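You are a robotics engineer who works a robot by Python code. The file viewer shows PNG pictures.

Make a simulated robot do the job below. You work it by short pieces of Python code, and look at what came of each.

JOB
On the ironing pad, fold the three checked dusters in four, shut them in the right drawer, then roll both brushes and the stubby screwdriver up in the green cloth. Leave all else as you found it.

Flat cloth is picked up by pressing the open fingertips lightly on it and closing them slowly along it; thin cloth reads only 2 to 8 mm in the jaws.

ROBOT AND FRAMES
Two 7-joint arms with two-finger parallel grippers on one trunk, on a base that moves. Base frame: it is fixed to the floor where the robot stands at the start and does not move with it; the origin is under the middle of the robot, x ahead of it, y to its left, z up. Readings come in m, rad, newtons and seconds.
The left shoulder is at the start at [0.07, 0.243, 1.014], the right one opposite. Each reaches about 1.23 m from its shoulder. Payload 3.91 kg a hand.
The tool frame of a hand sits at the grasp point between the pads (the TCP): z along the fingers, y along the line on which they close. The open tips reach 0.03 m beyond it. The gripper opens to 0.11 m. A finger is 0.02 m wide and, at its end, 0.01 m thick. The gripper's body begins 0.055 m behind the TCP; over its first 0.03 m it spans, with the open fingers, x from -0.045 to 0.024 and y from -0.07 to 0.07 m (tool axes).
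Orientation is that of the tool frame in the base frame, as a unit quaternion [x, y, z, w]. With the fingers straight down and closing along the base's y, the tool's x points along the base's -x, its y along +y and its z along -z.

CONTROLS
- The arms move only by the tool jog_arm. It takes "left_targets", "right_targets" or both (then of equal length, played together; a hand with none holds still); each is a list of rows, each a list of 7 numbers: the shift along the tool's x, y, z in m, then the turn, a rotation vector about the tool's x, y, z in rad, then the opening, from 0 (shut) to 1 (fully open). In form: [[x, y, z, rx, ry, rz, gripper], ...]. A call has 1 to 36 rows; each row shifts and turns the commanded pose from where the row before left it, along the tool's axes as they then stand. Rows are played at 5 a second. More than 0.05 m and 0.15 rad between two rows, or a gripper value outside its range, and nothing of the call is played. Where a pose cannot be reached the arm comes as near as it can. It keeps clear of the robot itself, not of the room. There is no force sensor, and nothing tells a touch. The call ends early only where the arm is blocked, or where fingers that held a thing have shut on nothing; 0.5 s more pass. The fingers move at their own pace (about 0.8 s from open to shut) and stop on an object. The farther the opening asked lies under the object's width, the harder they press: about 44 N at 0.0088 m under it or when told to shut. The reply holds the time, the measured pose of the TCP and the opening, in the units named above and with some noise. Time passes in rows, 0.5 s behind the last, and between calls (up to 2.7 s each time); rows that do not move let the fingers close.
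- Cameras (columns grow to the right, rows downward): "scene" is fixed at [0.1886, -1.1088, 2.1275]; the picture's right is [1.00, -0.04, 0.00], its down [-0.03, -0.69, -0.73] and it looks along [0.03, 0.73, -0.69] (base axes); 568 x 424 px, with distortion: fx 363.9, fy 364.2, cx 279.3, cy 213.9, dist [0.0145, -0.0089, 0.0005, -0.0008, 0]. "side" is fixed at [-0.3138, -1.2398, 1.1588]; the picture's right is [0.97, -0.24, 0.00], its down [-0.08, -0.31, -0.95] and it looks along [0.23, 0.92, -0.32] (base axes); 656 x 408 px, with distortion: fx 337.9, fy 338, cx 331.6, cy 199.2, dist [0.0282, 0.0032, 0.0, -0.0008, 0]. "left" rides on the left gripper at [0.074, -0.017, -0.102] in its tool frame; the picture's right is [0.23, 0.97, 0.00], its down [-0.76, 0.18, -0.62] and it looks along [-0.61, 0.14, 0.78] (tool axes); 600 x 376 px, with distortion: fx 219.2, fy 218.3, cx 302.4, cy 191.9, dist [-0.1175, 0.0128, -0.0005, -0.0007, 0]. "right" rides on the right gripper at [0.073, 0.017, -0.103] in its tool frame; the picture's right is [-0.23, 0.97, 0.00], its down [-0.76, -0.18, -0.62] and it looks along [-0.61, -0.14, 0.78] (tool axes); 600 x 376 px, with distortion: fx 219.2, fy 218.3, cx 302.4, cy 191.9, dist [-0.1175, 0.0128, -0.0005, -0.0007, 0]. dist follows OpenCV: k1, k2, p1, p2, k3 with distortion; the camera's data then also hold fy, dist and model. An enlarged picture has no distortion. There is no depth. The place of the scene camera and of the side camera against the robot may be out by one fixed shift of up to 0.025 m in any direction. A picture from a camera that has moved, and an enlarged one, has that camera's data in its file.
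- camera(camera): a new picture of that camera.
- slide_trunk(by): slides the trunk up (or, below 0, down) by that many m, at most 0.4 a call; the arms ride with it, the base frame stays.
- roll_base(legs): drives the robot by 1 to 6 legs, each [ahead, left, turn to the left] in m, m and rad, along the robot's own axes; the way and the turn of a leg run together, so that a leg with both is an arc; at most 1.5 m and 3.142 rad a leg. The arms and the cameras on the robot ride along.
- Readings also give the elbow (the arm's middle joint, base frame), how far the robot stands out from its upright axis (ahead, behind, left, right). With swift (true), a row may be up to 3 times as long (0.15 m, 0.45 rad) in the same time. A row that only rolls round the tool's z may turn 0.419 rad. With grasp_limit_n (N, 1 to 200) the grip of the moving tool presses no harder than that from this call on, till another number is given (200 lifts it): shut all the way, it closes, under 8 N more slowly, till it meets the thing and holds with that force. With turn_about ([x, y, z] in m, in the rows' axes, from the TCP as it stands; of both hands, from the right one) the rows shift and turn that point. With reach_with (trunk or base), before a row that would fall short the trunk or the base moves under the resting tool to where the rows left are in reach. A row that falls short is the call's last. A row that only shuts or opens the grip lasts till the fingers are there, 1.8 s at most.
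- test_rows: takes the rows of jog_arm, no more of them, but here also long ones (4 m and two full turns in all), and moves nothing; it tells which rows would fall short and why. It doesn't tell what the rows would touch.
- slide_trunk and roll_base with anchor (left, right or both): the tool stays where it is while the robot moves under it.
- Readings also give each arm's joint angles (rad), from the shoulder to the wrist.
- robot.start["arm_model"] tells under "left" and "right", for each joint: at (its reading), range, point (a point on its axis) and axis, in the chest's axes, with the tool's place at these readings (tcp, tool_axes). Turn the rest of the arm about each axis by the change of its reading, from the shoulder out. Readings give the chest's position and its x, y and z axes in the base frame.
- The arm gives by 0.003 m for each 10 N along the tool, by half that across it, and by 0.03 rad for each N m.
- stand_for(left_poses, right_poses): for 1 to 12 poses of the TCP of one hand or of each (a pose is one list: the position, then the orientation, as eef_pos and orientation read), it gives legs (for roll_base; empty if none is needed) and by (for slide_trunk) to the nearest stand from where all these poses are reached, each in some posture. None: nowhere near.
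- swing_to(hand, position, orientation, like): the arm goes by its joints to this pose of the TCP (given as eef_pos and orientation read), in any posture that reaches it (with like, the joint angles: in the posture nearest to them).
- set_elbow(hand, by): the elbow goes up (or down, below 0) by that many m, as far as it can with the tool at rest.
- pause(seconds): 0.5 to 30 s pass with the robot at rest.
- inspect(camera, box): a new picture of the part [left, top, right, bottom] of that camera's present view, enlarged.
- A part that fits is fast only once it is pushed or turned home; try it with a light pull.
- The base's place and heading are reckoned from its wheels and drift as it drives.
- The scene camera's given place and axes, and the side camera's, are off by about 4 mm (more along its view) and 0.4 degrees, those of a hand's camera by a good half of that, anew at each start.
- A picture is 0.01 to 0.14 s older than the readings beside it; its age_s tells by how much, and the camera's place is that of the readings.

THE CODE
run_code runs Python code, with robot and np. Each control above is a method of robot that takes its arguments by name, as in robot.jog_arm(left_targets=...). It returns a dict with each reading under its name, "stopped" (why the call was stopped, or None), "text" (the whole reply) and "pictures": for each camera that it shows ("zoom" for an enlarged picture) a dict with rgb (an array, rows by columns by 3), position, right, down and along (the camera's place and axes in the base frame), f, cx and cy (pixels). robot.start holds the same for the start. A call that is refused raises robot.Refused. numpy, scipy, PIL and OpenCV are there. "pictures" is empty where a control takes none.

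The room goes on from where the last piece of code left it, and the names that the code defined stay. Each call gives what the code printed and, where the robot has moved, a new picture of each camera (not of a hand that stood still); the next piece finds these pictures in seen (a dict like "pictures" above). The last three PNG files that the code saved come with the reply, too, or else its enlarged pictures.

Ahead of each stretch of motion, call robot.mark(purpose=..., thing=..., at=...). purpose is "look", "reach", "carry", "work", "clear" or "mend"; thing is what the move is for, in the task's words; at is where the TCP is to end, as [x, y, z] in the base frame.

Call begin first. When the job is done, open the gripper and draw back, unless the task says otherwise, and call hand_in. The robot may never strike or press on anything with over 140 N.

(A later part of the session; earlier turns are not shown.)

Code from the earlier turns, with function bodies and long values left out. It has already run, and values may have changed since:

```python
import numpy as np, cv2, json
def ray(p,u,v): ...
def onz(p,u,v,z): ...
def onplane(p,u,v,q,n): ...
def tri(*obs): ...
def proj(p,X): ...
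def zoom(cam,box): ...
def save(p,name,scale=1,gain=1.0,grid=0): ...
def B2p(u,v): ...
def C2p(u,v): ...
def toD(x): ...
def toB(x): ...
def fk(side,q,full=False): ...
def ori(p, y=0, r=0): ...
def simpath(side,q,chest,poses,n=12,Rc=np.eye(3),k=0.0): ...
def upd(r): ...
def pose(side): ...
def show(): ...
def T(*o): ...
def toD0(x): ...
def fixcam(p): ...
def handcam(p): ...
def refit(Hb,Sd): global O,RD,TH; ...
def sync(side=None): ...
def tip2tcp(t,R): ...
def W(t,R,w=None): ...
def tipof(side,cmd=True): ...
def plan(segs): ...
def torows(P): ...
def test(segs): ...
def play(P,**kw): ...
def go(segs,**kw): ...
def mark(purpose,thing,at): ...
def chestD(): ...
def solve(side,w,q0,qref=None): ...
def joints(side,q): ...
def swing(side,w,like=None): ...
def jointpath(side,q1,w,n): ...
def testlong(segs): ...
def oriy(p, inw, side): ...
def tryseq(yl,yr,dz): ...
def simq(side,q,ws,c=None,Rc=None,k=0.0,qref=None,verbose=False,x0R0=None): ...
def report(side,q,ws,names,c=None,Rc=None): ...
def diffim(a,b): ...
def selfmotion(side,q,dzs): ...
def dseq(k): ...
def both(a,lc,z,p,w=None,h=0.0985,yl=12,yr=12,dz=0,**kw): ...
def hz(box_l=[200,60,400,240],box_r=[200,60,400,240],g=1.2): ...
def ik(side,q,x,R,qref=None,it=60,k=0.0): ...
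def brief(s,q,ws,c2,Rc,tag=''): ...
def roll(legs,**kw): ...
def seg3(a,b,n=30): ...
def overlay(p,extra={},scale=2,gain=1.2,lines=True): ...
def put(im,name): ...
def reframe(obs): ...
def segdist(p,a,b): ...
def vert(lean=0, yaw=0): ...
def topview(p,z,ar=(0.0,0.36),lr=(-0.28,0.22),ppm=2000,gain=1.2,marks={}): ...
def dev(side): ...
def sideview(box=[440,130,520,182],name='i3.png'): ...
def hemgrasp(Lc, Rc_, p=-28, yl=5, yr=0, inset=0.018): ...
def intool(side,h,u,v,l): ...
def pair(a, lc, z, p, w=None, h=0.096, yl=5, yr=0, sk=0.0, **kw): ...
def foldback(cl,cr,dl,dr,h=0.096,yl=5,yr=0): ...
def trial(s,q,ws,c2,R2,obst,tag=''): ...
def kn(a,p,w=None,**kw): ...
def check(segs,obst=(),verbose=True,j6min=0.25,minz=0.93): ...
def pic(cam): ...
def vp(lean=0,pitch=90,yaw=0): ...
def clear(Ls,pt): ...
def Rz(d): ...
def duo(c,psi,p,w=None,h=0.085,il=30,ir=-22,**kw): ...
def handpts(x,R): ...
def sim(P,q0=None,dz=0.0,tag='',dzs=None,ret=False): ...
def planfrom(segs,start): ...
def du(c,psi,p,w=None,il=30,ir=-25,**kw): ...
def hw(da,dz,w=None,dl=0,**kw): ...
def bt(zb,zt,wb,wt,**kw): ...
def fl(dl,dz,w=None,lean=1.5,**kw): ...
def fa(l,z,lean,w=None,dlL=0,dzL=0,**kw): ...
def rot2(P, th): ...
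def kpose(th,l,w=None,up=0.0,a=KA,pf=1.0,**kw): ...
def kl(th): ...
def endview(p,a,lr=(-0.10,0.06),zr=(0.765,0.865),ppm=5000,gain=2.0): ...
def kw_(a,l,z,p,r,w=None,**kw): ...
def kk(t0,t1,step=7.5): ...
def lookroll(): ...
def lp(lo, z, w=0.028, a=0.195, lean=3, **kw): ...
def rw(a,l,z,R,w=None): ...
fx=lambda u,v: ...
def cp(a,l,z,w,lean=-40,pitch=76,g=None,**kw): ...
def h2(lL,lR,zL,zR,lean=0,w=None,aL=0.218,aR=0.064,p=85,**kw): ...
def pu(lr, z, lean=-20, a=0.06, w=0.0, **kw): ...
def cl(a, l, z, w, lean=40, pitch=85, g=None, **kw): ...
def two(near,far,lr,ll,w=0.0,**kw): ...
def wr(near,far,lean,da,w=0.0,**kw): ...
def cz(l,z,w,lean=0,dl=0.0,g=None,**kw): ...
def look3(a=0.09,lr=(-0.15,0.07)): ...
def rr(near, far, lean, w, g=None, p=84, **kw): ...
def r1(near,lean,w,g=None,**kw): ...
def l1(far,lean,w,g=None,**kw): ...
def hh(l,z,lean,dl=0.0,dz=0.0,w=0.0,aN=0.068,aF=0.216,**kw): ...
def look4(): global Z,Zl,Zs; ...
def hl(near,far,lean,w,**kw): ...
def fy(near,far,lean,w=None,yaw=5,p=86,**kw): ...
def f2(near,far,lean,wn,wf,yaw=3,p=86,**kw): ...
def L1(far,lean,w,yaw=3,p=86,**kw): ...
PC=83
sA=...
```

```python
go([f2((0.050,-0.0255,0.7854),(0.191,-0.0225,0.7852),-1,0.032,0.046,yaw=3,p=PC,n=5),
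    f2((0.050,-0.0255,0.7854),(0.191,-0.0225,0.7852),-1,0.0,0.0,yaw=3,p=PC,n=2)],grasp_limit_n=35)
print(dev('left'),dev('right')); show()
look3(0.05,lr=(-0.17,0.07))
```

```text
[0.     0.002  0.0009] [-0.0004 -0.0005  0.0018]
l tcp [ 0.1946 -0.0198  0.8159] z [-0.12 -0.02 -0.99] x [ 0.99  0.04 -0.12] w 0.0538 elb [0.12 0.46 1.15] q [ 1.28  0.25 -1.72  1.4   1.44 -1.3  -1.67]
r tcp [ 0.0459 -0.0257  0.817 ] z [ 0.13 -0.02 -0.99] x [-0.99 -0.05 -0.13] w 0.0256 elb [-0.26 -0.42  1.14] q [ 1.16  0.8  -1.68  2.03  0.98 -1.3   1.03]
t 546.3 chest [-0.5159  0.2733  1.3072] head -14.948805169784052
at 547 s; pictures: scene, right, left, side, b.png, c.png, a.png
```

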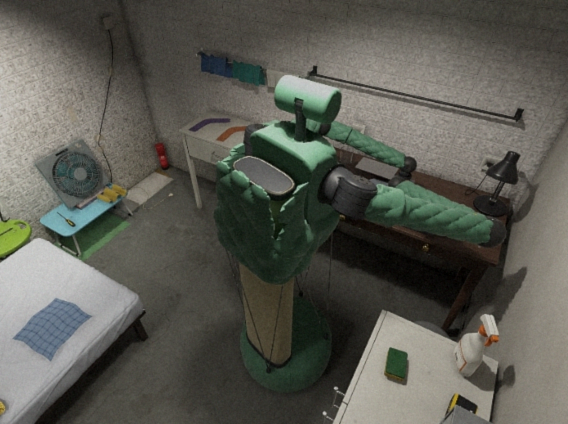

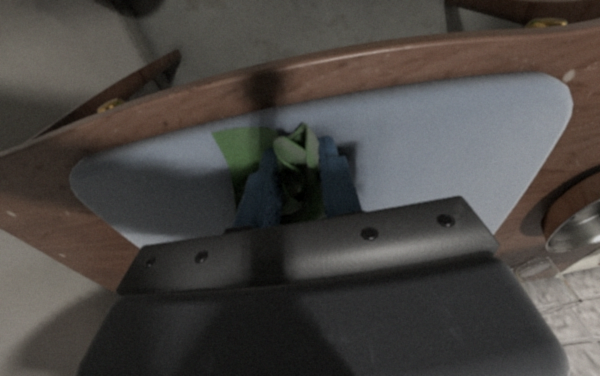

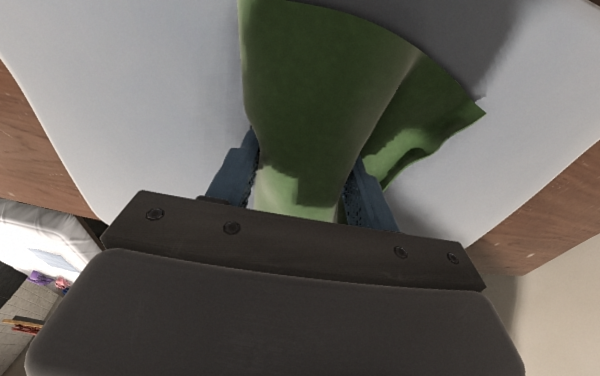

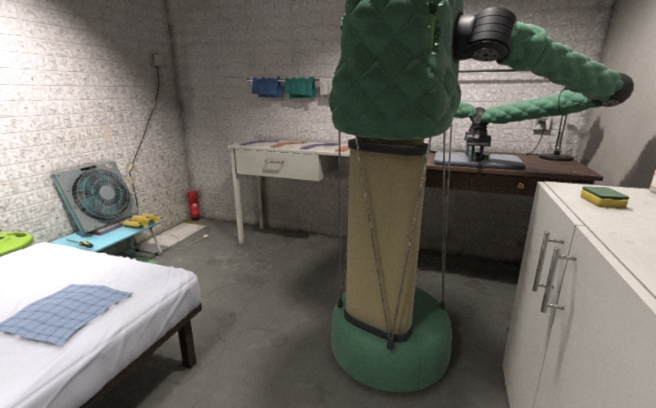

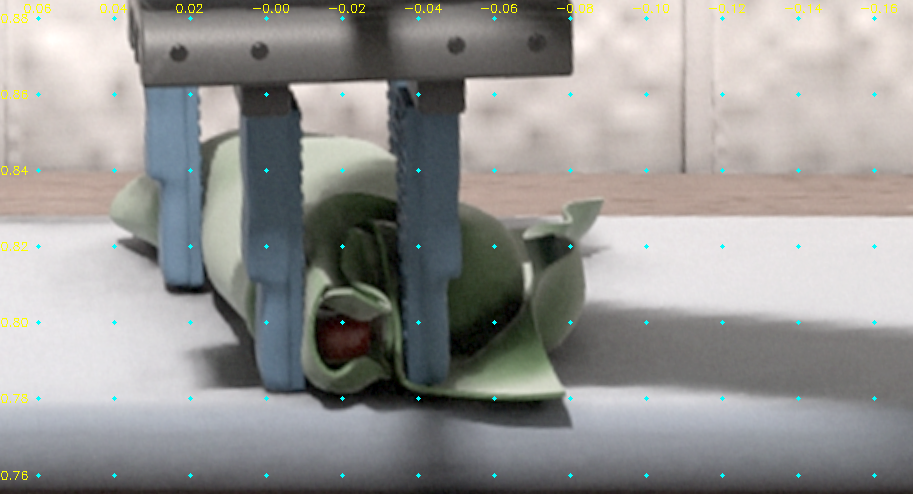

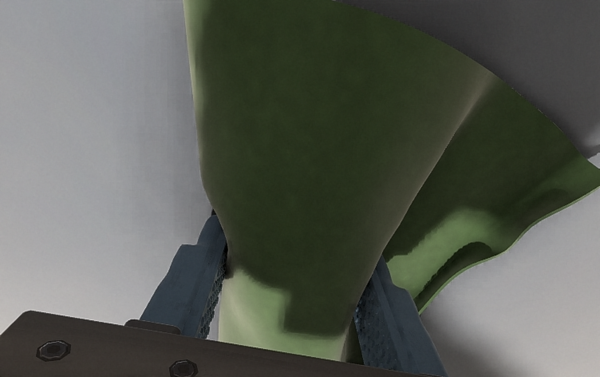

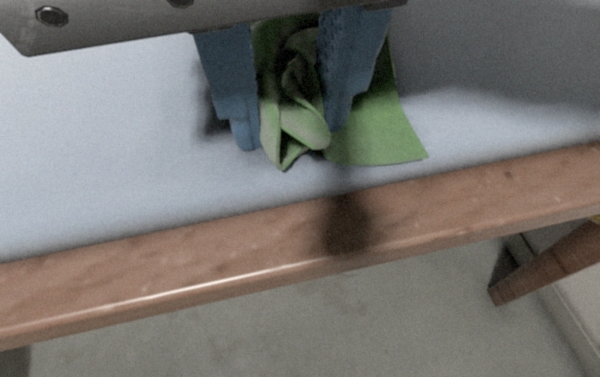

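```python
mark('work','green cloth',[0.05,-0.02,0.83])
go([f2((0.050,-0.0255,0.797),(0.191,-0.0215,0.797),0,0.0,0.0,yaw=3,p=PC,n=3)],grasp_limit_n=35)
print(dev('left'),dev('right')); show()
look3(0.05,lr=(-0.17,0.07))
```

```text
left off [-0.0008  0.0028 -0.0005] [ 0.0045 -0.003  -0.0124]
[-0.0008  0.0028 -0.0005] [ 0.0008 -0.0012 -0.0002]
l tcp [ 0.1939 -0.0185  0.8263] z [-0.12 -0.   -0.99] x [ 0.99  0.04 -0.12] w 0.0537 elb [0.12 0.46 1.16] q [ 1.3   0.25 -1.72  1.41  1.45 -1.32 -1.66]
r tcp [ 0.0472 -0.0269  0.8266] z [ 0.12 -0.   -0.99] x [-0.99 -0.04 -0.12] w 0.0243 elb [-0.26 -0.42  1.15] q [ 1.17  0.81 -1.69  2.04  1.01 -1.29  1.03]
t 547.9 chest [-0.5152  0.2728  1.3074] head -14.948805169784052
at 548 s; pictures: scene, right, left, side, b.png, c.png, a.png
```

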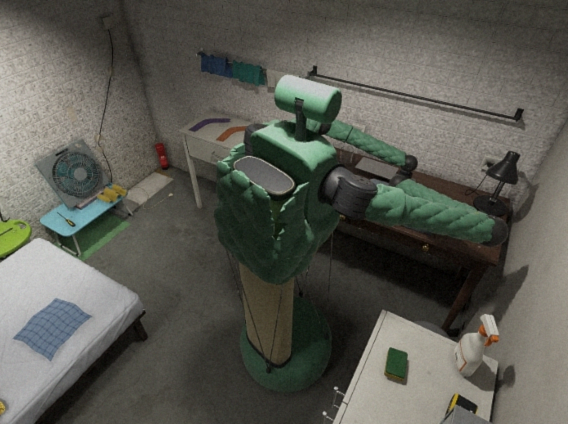

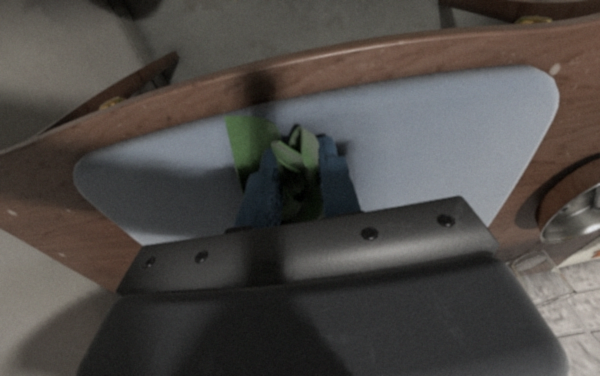

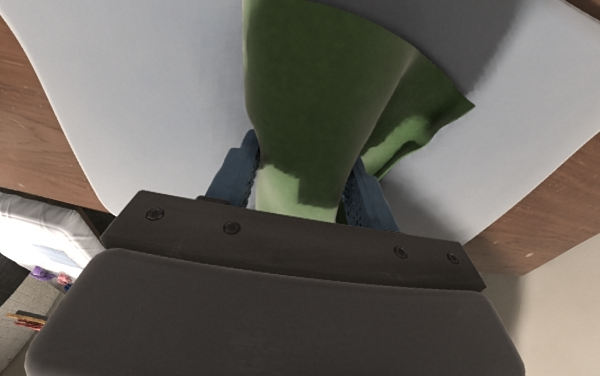

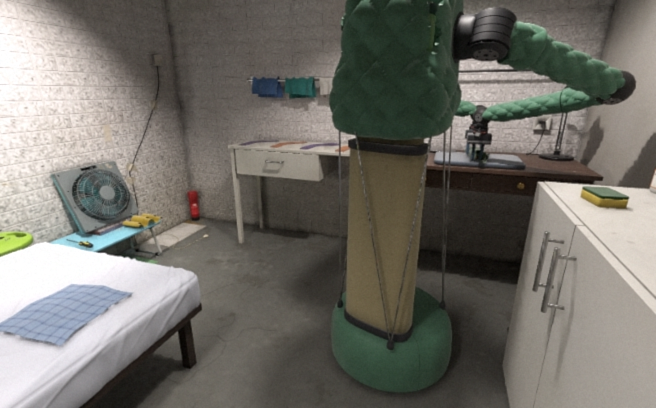

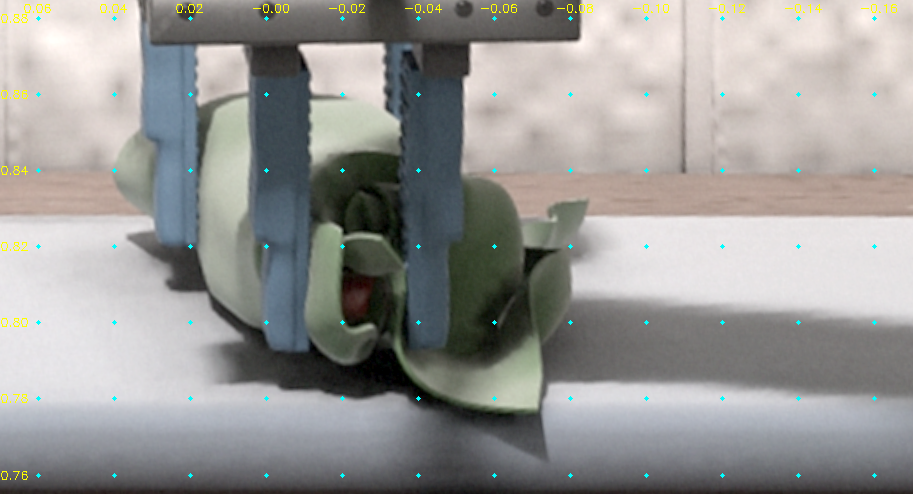

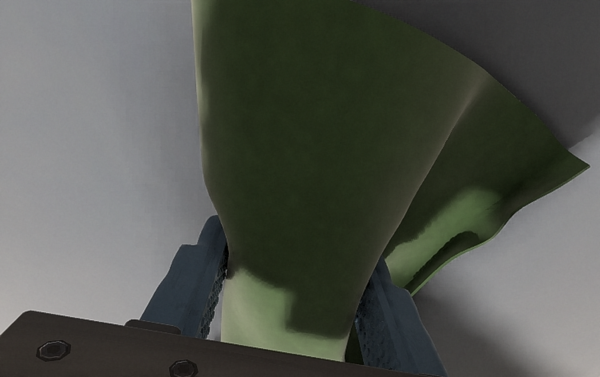

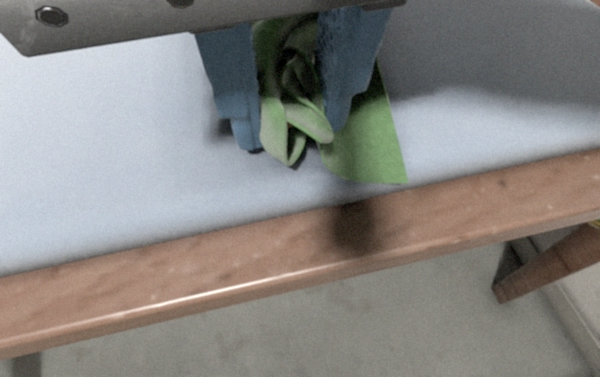

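```python
sg=[f2((0.054,-0.018,0.822),(0.195,-0.0095,0.822),8,0.0,0.0,yaw=3,p=PC,n=3),
    f2((0.060,0.000,0.843),(0.201,0.0085,0.843),26,0.0,0.0,yaw=3,p=PC,n=5)]
print(sim(plan(sg)))
go(sg,grasp_limit_n=35)
print(dev('left'),dev('right')); show()
def look5(a=0.06,lr=(-0.12,0.10),zr=(0.765,0.905),box=[448,130,512,172]):
    Zs=fixcam(zoom('side',box)); Zs2=dict(Zs); Zs2['position']=Zs['position']+[0,-0.0075,0]
    put(endview(Zs2,a,lr=lr,zr=zr,ppm=3800,gain=1.2),'b.png')
    put(zoom('left',[150,20,460,230])['rgb'],'c.png')
    Z=zoom('right',[140,20,450,230]); put((255*np.clip(Z['rgb']/255*1.5,0,1)**0.8).astype(np.uint8)[::-1,::-1],'a.png')
look5()
```

```text
l n 8 lim j6 0.29 |j6| 1.36 err 0.000 elb z>1.16 l>0.376 lamp arm 0.227 hand 0.231 bott 0.159 [ 1.39  0.11 -1.82  1.23  1.56 -1.71 -1.65] [0.12 0.38 1.2 ]
 r n 8 lim j4 0.49 |j6| 0.98 err 0.000 elb z>1.14 l>-0.447 lamp arm 0.227 hand 0.256 bott 0.251 [ 1.11  0.9  -1.55  1.99  1.42 -0.98  0.75] [-0.3  -0.45  1.14]
   hand-hand 0.029 arm-arm 0.095
{'left': array([ 1.3856,  0.1051, -1.8243,  1.2257,  1.5619, -1.7137, -1.6508]), 'right': array([ 1.1121,  0.8972, -1.5472,  1.9896,  1.4215, -0.9806,  0.7451])}
[-0.0007  0.0004  0.0003] [ 0.0008 -0.0003 -0.0006]
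l tcp [ 0.2047 -0.0039  0.8701] z [-0.14  0.43 -0.89] x [ 0.99  0.1  -0.11] w 0.0537 elb [0.12 0.39 1.2 ] q [ 1.4   0.12 -1.82  1.26  1.56 -1.72 -1.63]
r tcp [ 0.0578 -0.0135  0.8692] z [ 0.1   0.44 -0.89] x [-0.99  0.01 -0.11] w 0.021 elb [-0.31 -0.45  1.15] q [ 1.12  0.9  -1.55  2.01  1.4  -0.99  0.78]
t 550.3 chest [-0.5152  0.2717  1.3067] head -14.948805169784052
at 550 s; pictures: scene, right, left, side, b.png, c.png, a.png
```

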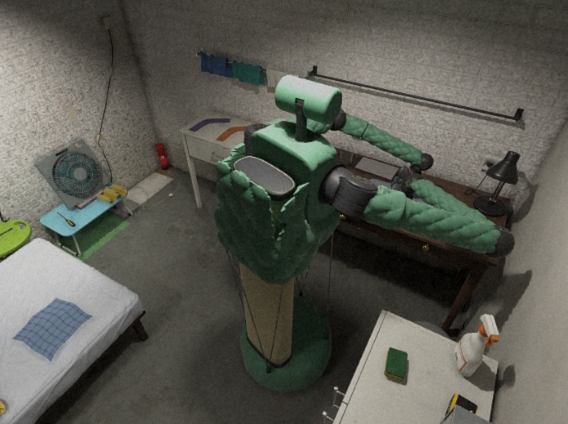

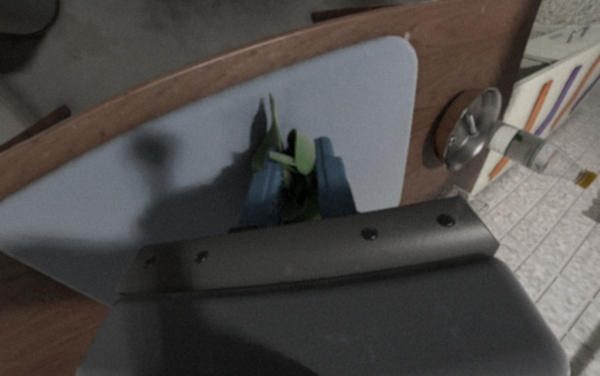

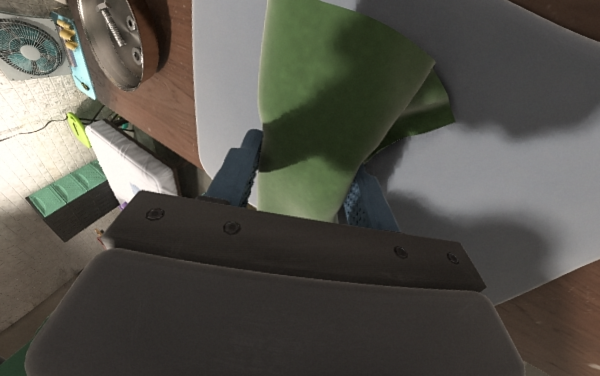

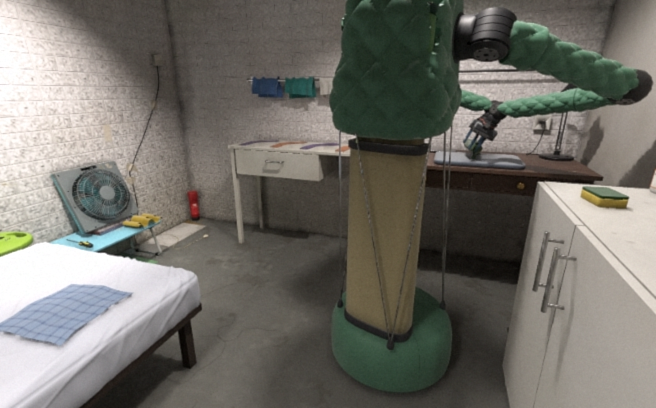

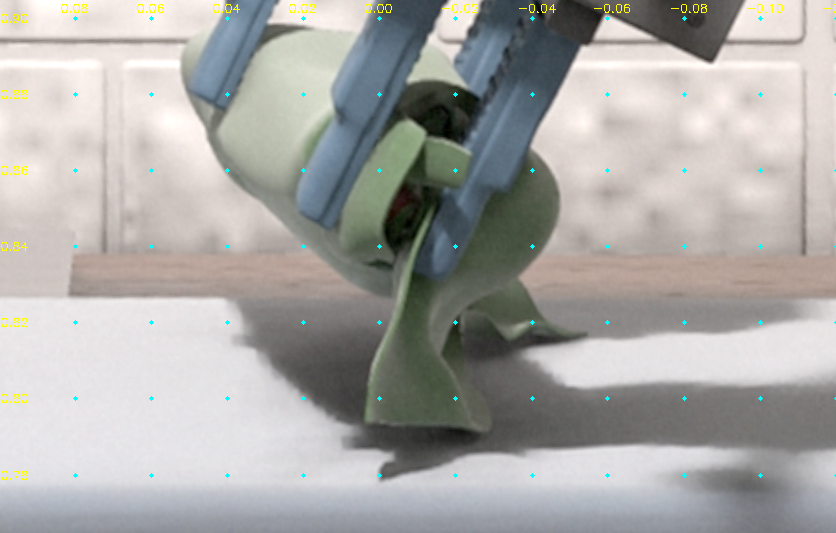

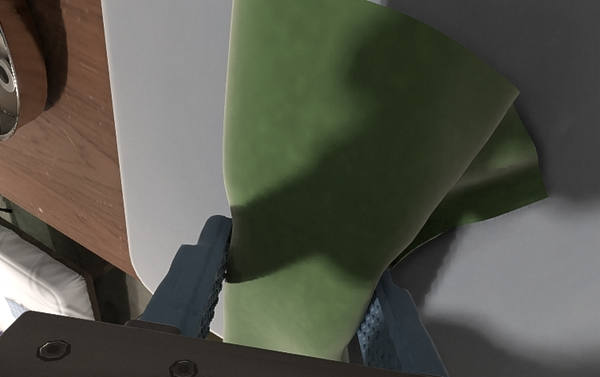

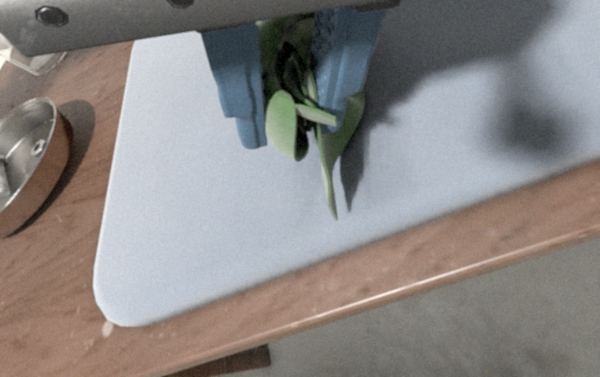

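```python
sg=[f2((0.064,0.012,0.861),(0.2045,0.0205,0.861),33,0.0,0.0,yaw=3,p=PC,n=3)]
go(sg,grasp_limit_n=35)
print(dev('left'),dev('right')); show()
look5(zr=(0.765,0.915))
```

```text
[-0.0003  0.0014  0.0011] [ 0.0006 -0.0013 -0.001 ]
l tcp [0.2087 0.0059 0.8871] z [-0.15  0.54 -0.83] x [ 0.99  0.12 -0.1 ] w 0.0538 elb [0.12 0.37 1.22] q [ 1.43  0.09 -1.86  1.23  1.6  -1.82 -1.62]
r tcp [ 0.0618 -0.0057  0.885 ] z [ 0.09  0.54 -0.83] x [-0.99  0.02 -0.1 ] w 0.0208 elb [-0.32 -0.45  1.14] q [ 1.09  0.92 -1.5   2.    1.53 -0.93  0.69]
t 551.4 chest [-0.5155  0.2713  1.3069] head -14.948805169784052
at 551 s; pictures: scene, right, left, side, b.png, c.png, a.png
```

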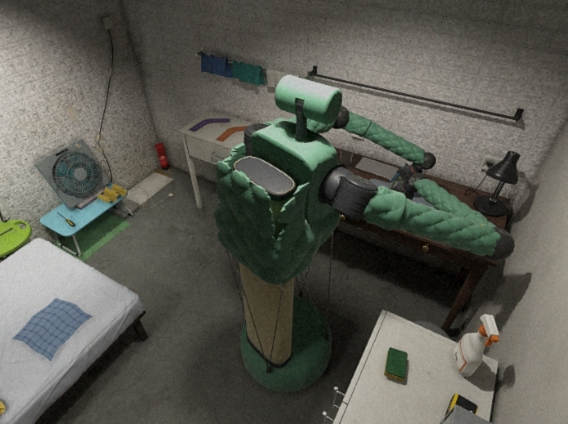

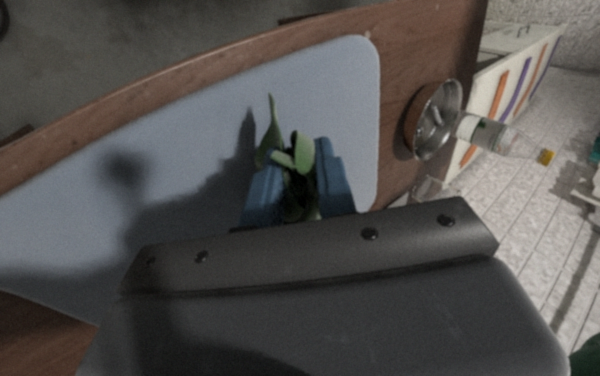

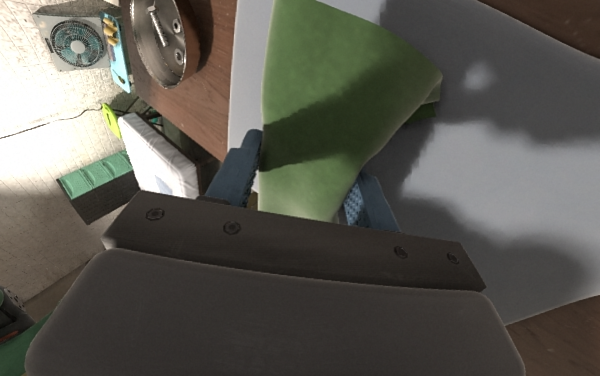

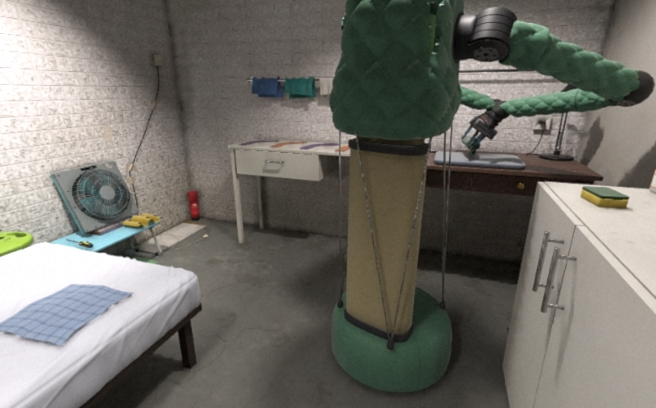

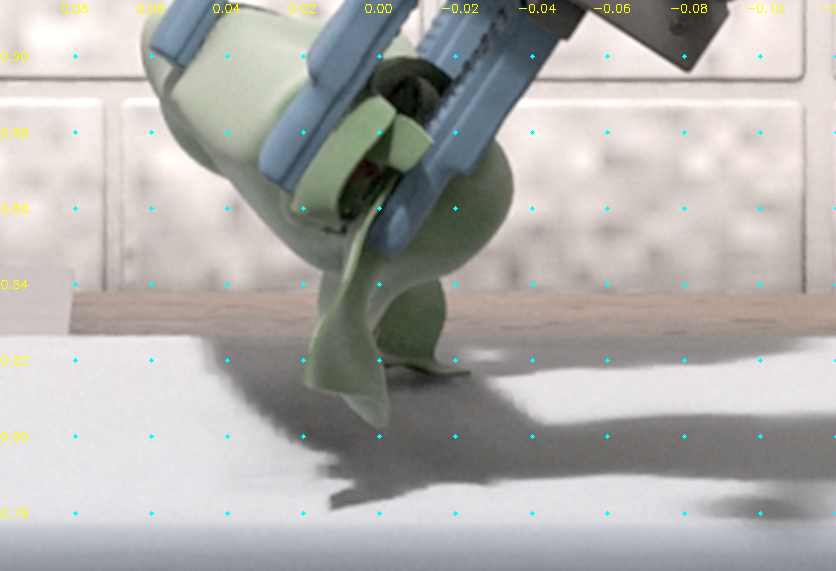

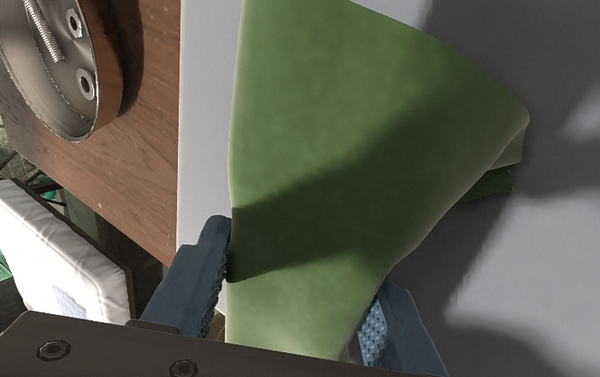

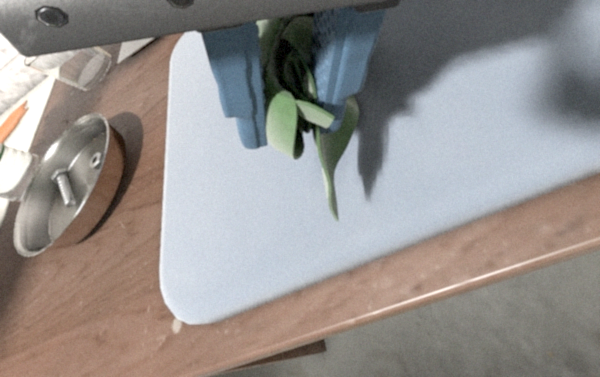

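```python
def hb(l,z,lean,a=0.064,**kw): return f2((a,l,z),(a+0.1405,l+0.0075,z-0.0003),lean,0.0,0.0,yaw=3,p=PC,**kw)
sg=[hb(0.016,0.876,33,n=2),hb(-0.004,0.868,33,n=1),hb(-0.040,0.848,33,n=3),hb(-0.072,0.828,31,n=3)]
sg2=[hb(-0.095,0.808,25,n=3),hb(-0.108,0.790,5,n=4)]
print(sim(plan(sg+sg2)))
```

```text
l n 16 lim j6 0.18 |j6| 1.39 err 0.000 elb z>1.16 l>0.267 lamp arm 0.148 hand 0.152 bott 0.205 [ 1.3   0.04 -1.75  1.11  1.51 -1.39 -1.73] [0.1  0.34 1.16]
 r n 16 lim j4 0.52 |j6| 0.93 err 0.000 elb z>1.14 l>-0.468 lamp arm 0.181 hand 0.186 bott 0.204 [ 1.14  0.92 -1.63  1.94  1.14 -1.15  0.79] [-0.31 -0.46  1.15]
   hand-hand 0.028 arm-arm 0.089
{'left': array([ 1.2987,  0.0394, -1.7488,  1.1082,  1.5146, -1.3861, -1.7336]), 'right': array([ 1.1422,  0.9209, -1.6319,  1.9403,  1.1438, -1.153 ,  0.7859])}
at 551 s; pictures: none, as the robot has not moved
```

```python
mark('work','green cloth',[0.062,-0.088,0.853])
go(sg,grasp_limit_n=35)
print(dev('left'),dev('right')); show()
look5(lr=(-0.17,0.05),zr=(0.765,0.895),box=[458,132,515,172])
```

```text
[-0.0002  0.0018  0.0006] [ 0.0003 -0.0015 -0.0011]
l tcp [ 0.2088 -0.0779  0.8538] z [-0.15  0.51 -0.85] x [ 0.99  0.11 -0.1 ] w 0.0537 elb [0.09 0.28 1.2 ] q [ 1.39 -0.09 -1.9   0.97  1.62 -1.76 -1.71]
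r tcp [ 0.0614 -0.089   0.8524] z [ 0.1   0.51 -0.85] x [-0.99  0.02 -0.1 ] w 0.0208 elb [-0.36 -0.46  1.15] q [ 1.05  0.99 -1.48  1.92  1.59 -0.94  0.52]
t 553.7 chest [-0.5158  0.2694  1.3079] head -14.948805169784052
at 555 s; pictures: scene, right, left, side, b.png, c.png, a.png
```

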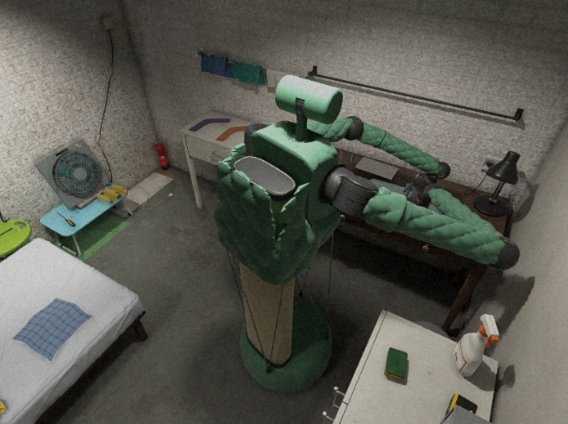

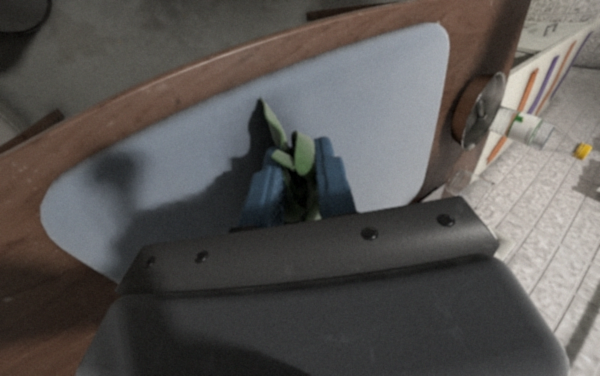

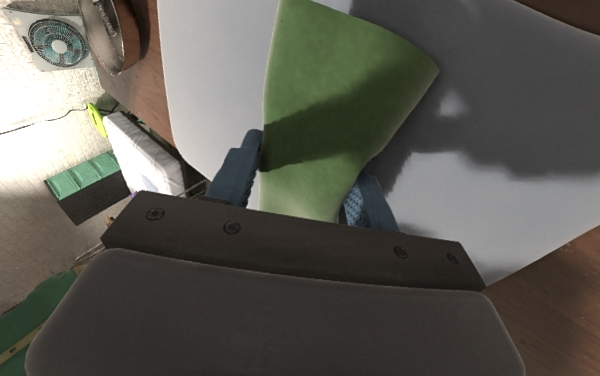

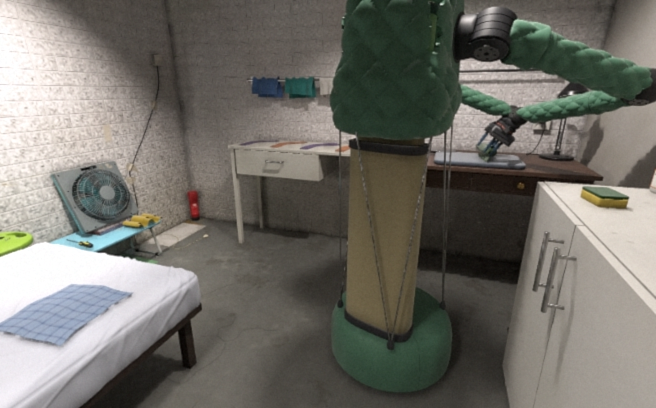

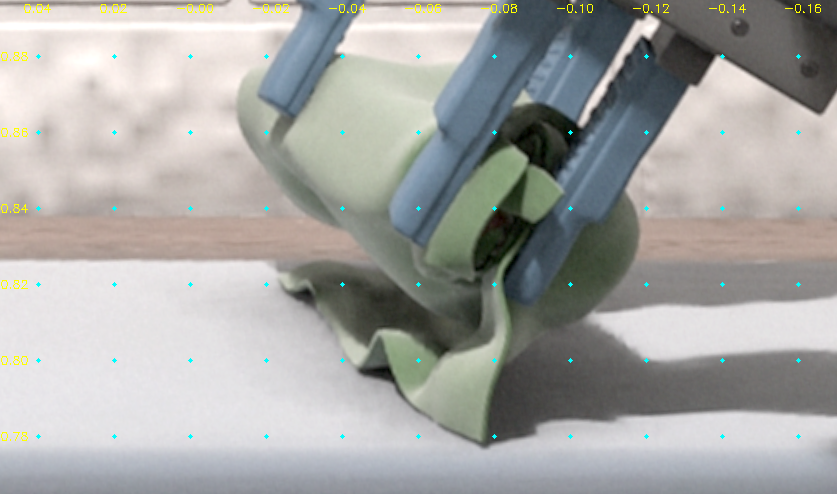

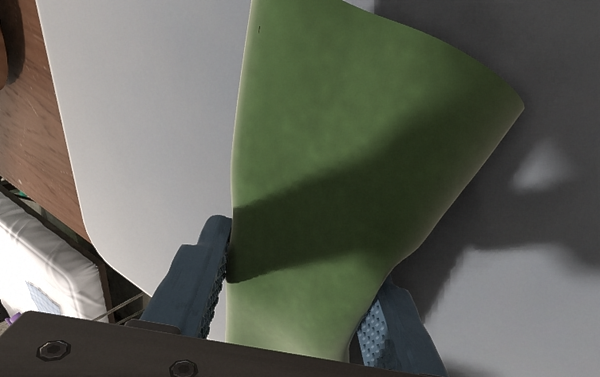

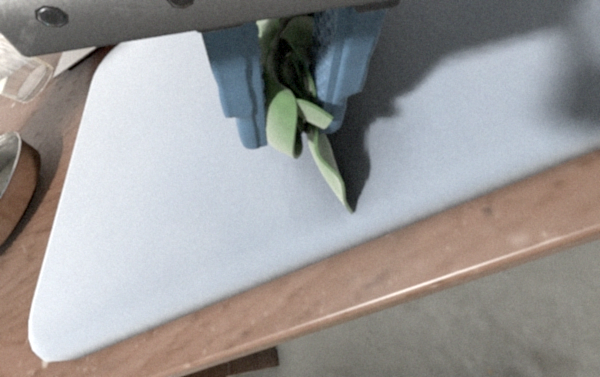

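```python
sg=[hb(-0.092,0.820,31,n=2),hb(-0.110,0.808,26,n=2)]
print(sim(plan(sg)))
go(sg,grasp_limit_n=35)
print(dev('left'),dev('right')); show()
look5(lr=(-0.20,0.02),zr=(0.765,0.895),box=[464,132,521,172])
```

```text
l n 4 lim j2 0.24 |j6| 1.68 err 0.000 elb z>1.18 l>0.242 lamp arm 0.132 hand 0.136 bott 0.291 [ 1.34 -0.16 -1.88  0.84  1.61 -1.68 -1.78] [0.07 0.24 1.18]
 r n 4 lim j4 0.63 |j6| 0.94 err 0.000 elb z>1.14 l>-0.473 lamp arm 0.170 hand 0.175 bott 0.194 [ 1.06  1.   -1.51  1.87  1.54 -0.97  0.48] [-0.36 -0.47  1.15]
   hand-hand 0.028 arm-arm 0.087
{'left': array([ 1.3448, -0.1568, -1.8837,  0.8396,  1.6057, -1.6804, -1.7757]), 'right': array([ 1.0572,  0.999 , -1.5089,  1.8728,  1.5408, -0.9665,  0.4809])}
[0.0004 0.0013 0.0009] [ 0.0006 -0.0012 -0.0004]
l tcp [ 0.2093 -0.114   0.8354] z [-0.14  0.44 -0.89] x [ 0.99  0.1  -0.11] w 0.0537 elb [0.07 0.25 1.19] q [ 1.36 -0.14 -1.89  0.88  1.62 -1.68 -1.75]
r tcp [ 0.0617 -0.1245  0.8344] z [ 0.1   0.44 -0.89] x [-0.99  0.01 -0.11] w 0.0208 elb [-0.36 -0.47  1.16] q [ 1.07  1.01 -1.52  1.89  1.54 -0.96  0.49]
t 556.5 chest [-0.5161  0.2698  1.3069] head -14.948805169784052
at 557 s; pictures: scene, right, left, side, b.png, c.png, a.png
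```

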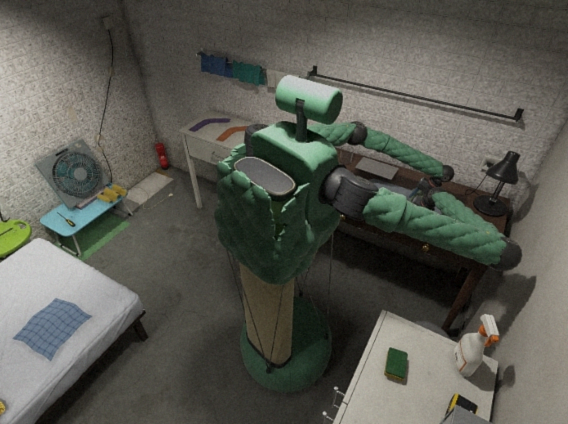

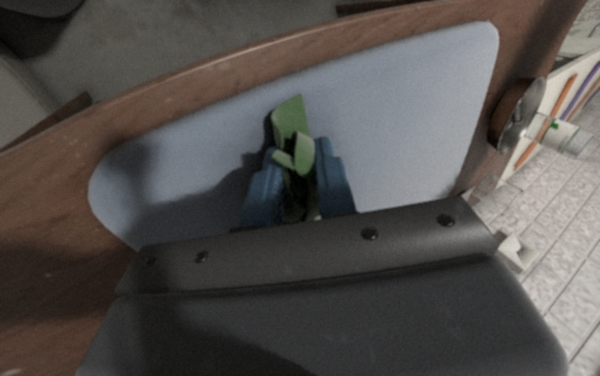

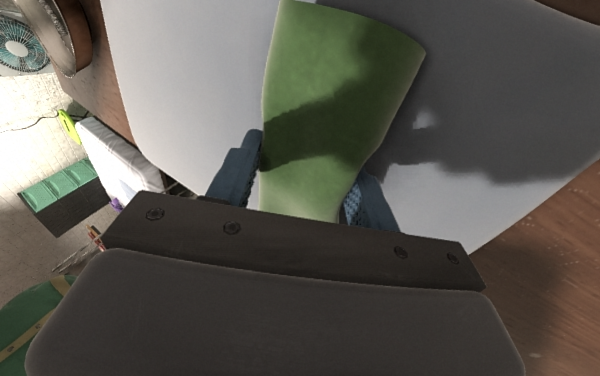

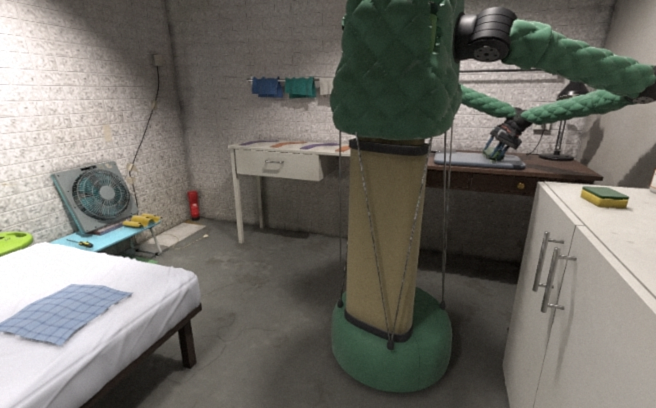

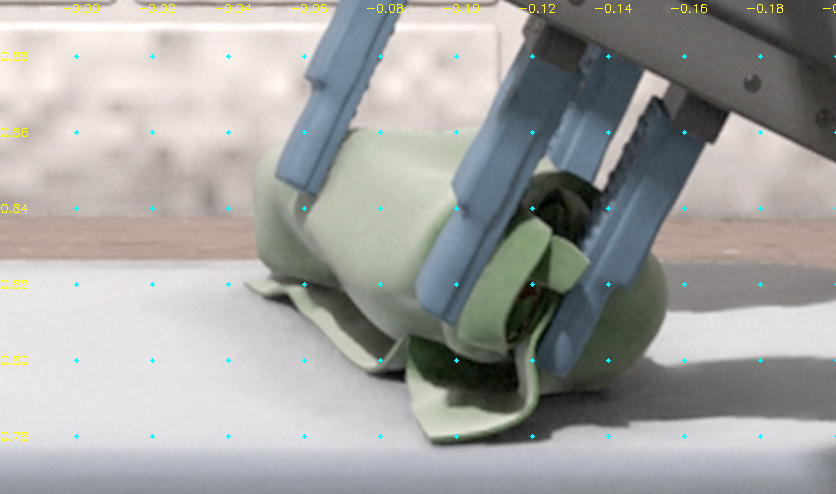

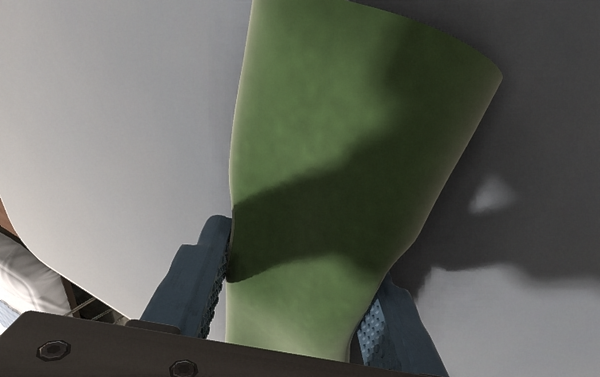

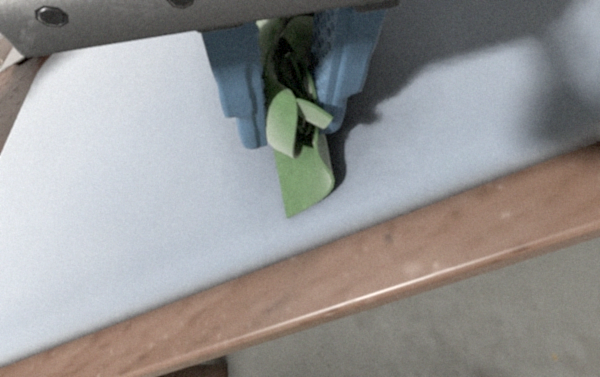

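```python
mark('carry','green cloth',[0.060,-0.123,0.819])
sg=[hb(-0.117,0.797,14,n=3),hb(-0.121,0.7890,3,n=3)]
go(sg,grasp_limit_n=35)
print(dev('left'),dev('right')); show()
look5(lr=(-0.21,0.01),zr=(0.765,0.895),box=[464,132,521,172])
```

```text
[0.0001 0.0023 0.001 ] [ 0.0004 -0.0011  0.0017]
l tcp [ 0.2084 -0.1126  0.8194] z [-0.13  0.05 -0.99] x [ 0.99  0.06 -0.12] w 0.0538 elb [0.11 0.34 1.17] q [ 1.34  0.03 -1.8   1.12  1.57 -1.33 -1.72]
r tcp [ 0.0609 -0.1238  0.8204] z [ 0.13  0.06 -0.99] x [-0.99 -0.04 -0.13] w 0.0208 elb [-0.32 -0.46  1.16] q [ 1.15  0.94 -1.63  1.96  1.11 -1.17  0.8 ]
t 558.7 chest [-0.5162  0.2721  1.3062] head -14.948805169784052
at 559 s; pictures: scene, right, left, side, b.png, c.png, a.png
```

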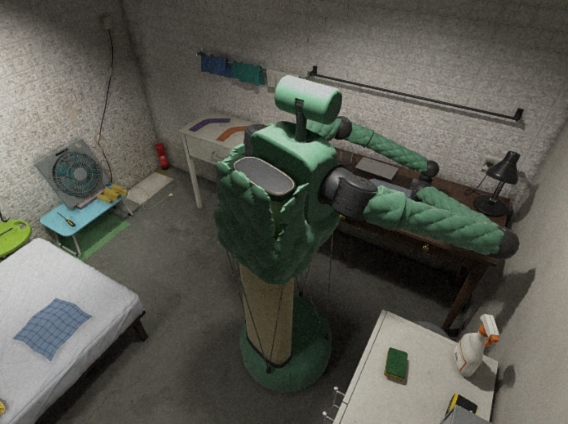

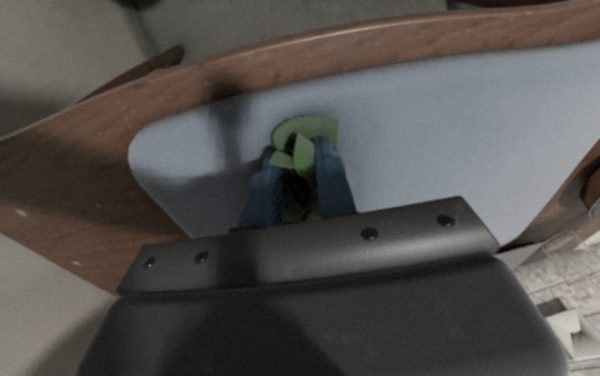

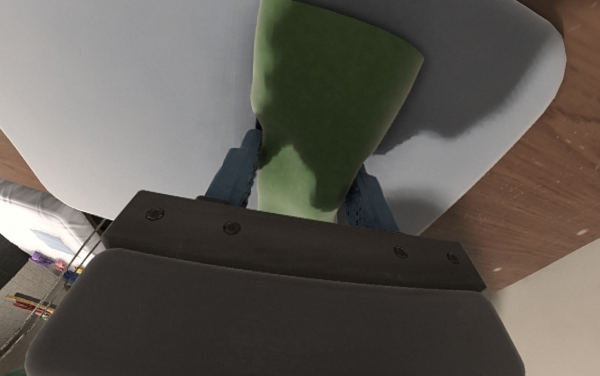

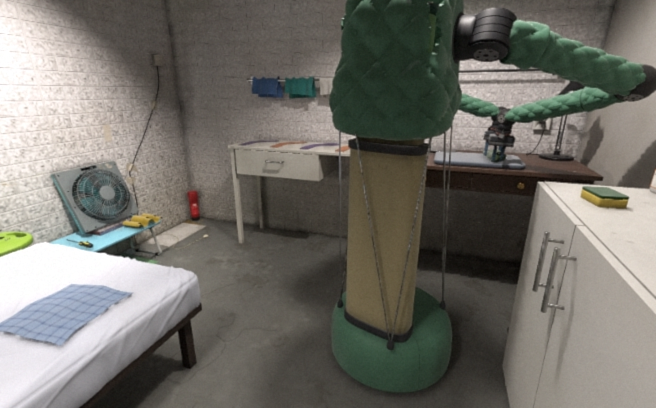

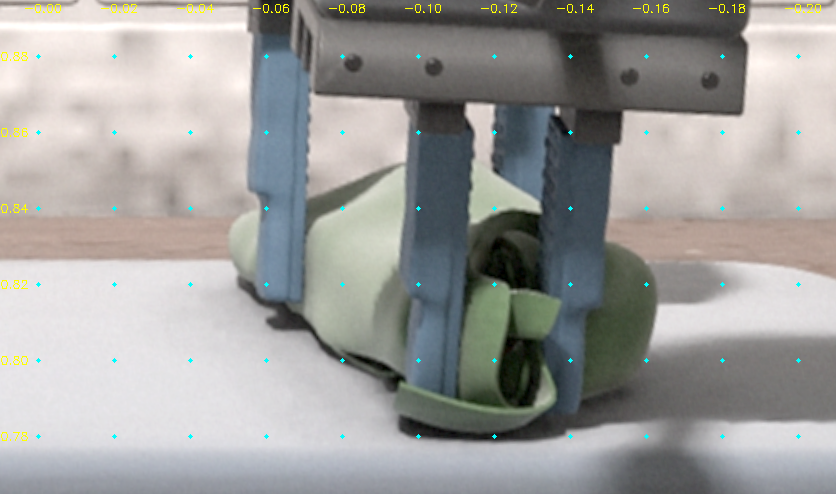

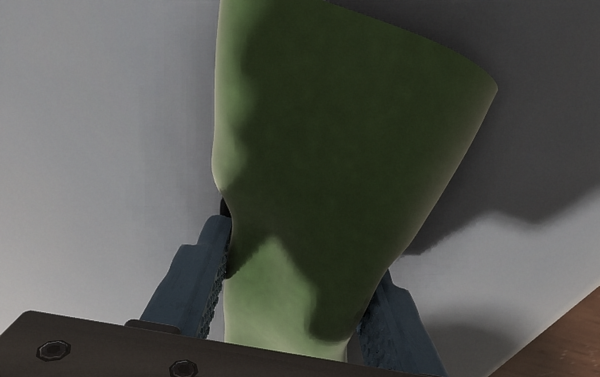

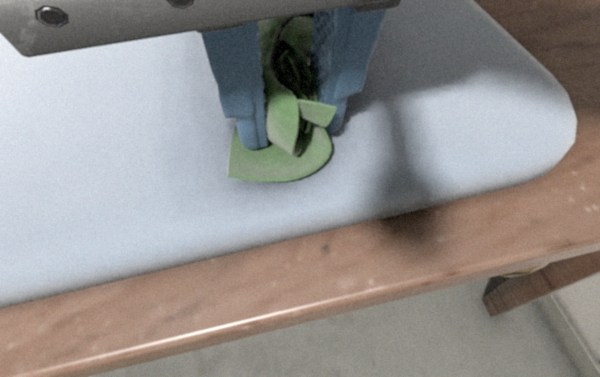

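```python
mark('clear','green cloth',[0.056,-0.13,0.90])
sg=[f2((0.064,-0.123,0.7900),(0.2045,-0.114,0.7895),2,0.026,0.058,yaw=3,p=PC,n=2),
    f2((0.064,-0.134,0.7915),(0.2045,-0.121,0.791),1,0.080,0.092,yaw=3,p=PC,n=6),
    f2((0.064,-0.137,0.805),(0.2045,-0.123,0.805),0,0.100,0.104,yaw=3,p=PC,n=2),
    f2((0.062,-0.135,0.875),(0.2065,-0.121,0.875),0,0.100,0.104,yaw=3,p=PC,n=3)]
print(sim(plan(sg)))
go(sg,grasp_limit_n=35)
print(dev('left'),dev('right')); show()
look5(lr=(-0.21,0.01),zr=(0.765,0.895),box=[464,132,521,172])
```

```text
l n 13 lim j2 0.43 |j6| 1.29 err 0.000 elb z>1.17 l>0.334 lamp arm 0.189 hand 0.175 bott 0.215 [ 1.41  0.07 -1.74  1.2   1.61 -1.35 -1.7 ] [0.12 0.35 1.21]
 r n 13 lim j4 0.49 |j6| 1.18 err 0.000 elb z>1.16 l>-0.471 lamp arm 0.203 hand 0.189 bott 0.239 [ 1.24  0.97 -1.6   2.02  1.18 -1.3   0.79] [-0.32 -0.47  1.2 ]
   hand-hand 0.028 arm-arm 0.093
{'left': array([ 1.4061,  0.0663, -1.7442,  1.1951,  1.6077, -1.3519, -1.7045]), 'right': array([ 1.2437,  0.9731, -1.602 ,  2.0244,  1.1786, -1.2994,  0.7911])}
[-0.0002 -0.0001  0.001 ] [-0.0009  0.0007  0.0001]
l tcp [ 0.2099 -0.1209  0.9058] z [-0.12 -0.   -0.99] x [ 0.99  0.05 -0.12] w 0.104 elb [0.12 0.36 1.22] q [ 1.42  0.08 -1.75  1.23  1.6  -1.35 -1.68]
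r tcp [ 0.0574 -0.1345  0.9049] z [ 0.12  0.   -0.99] x [-0.99 -0.05 -0.12] w 0.0999 elb [-0.33 -0.47  1.2 ] q [ 1.24  0.98 -1.59  2.05  1.16 -1.31  0.81]
t 561.9 chest [-0.5161  0.2712  1.3066] head -14.948805169784052
at 562 s; pictures: scene, right, left, side, b.png, c.png, a.png
```

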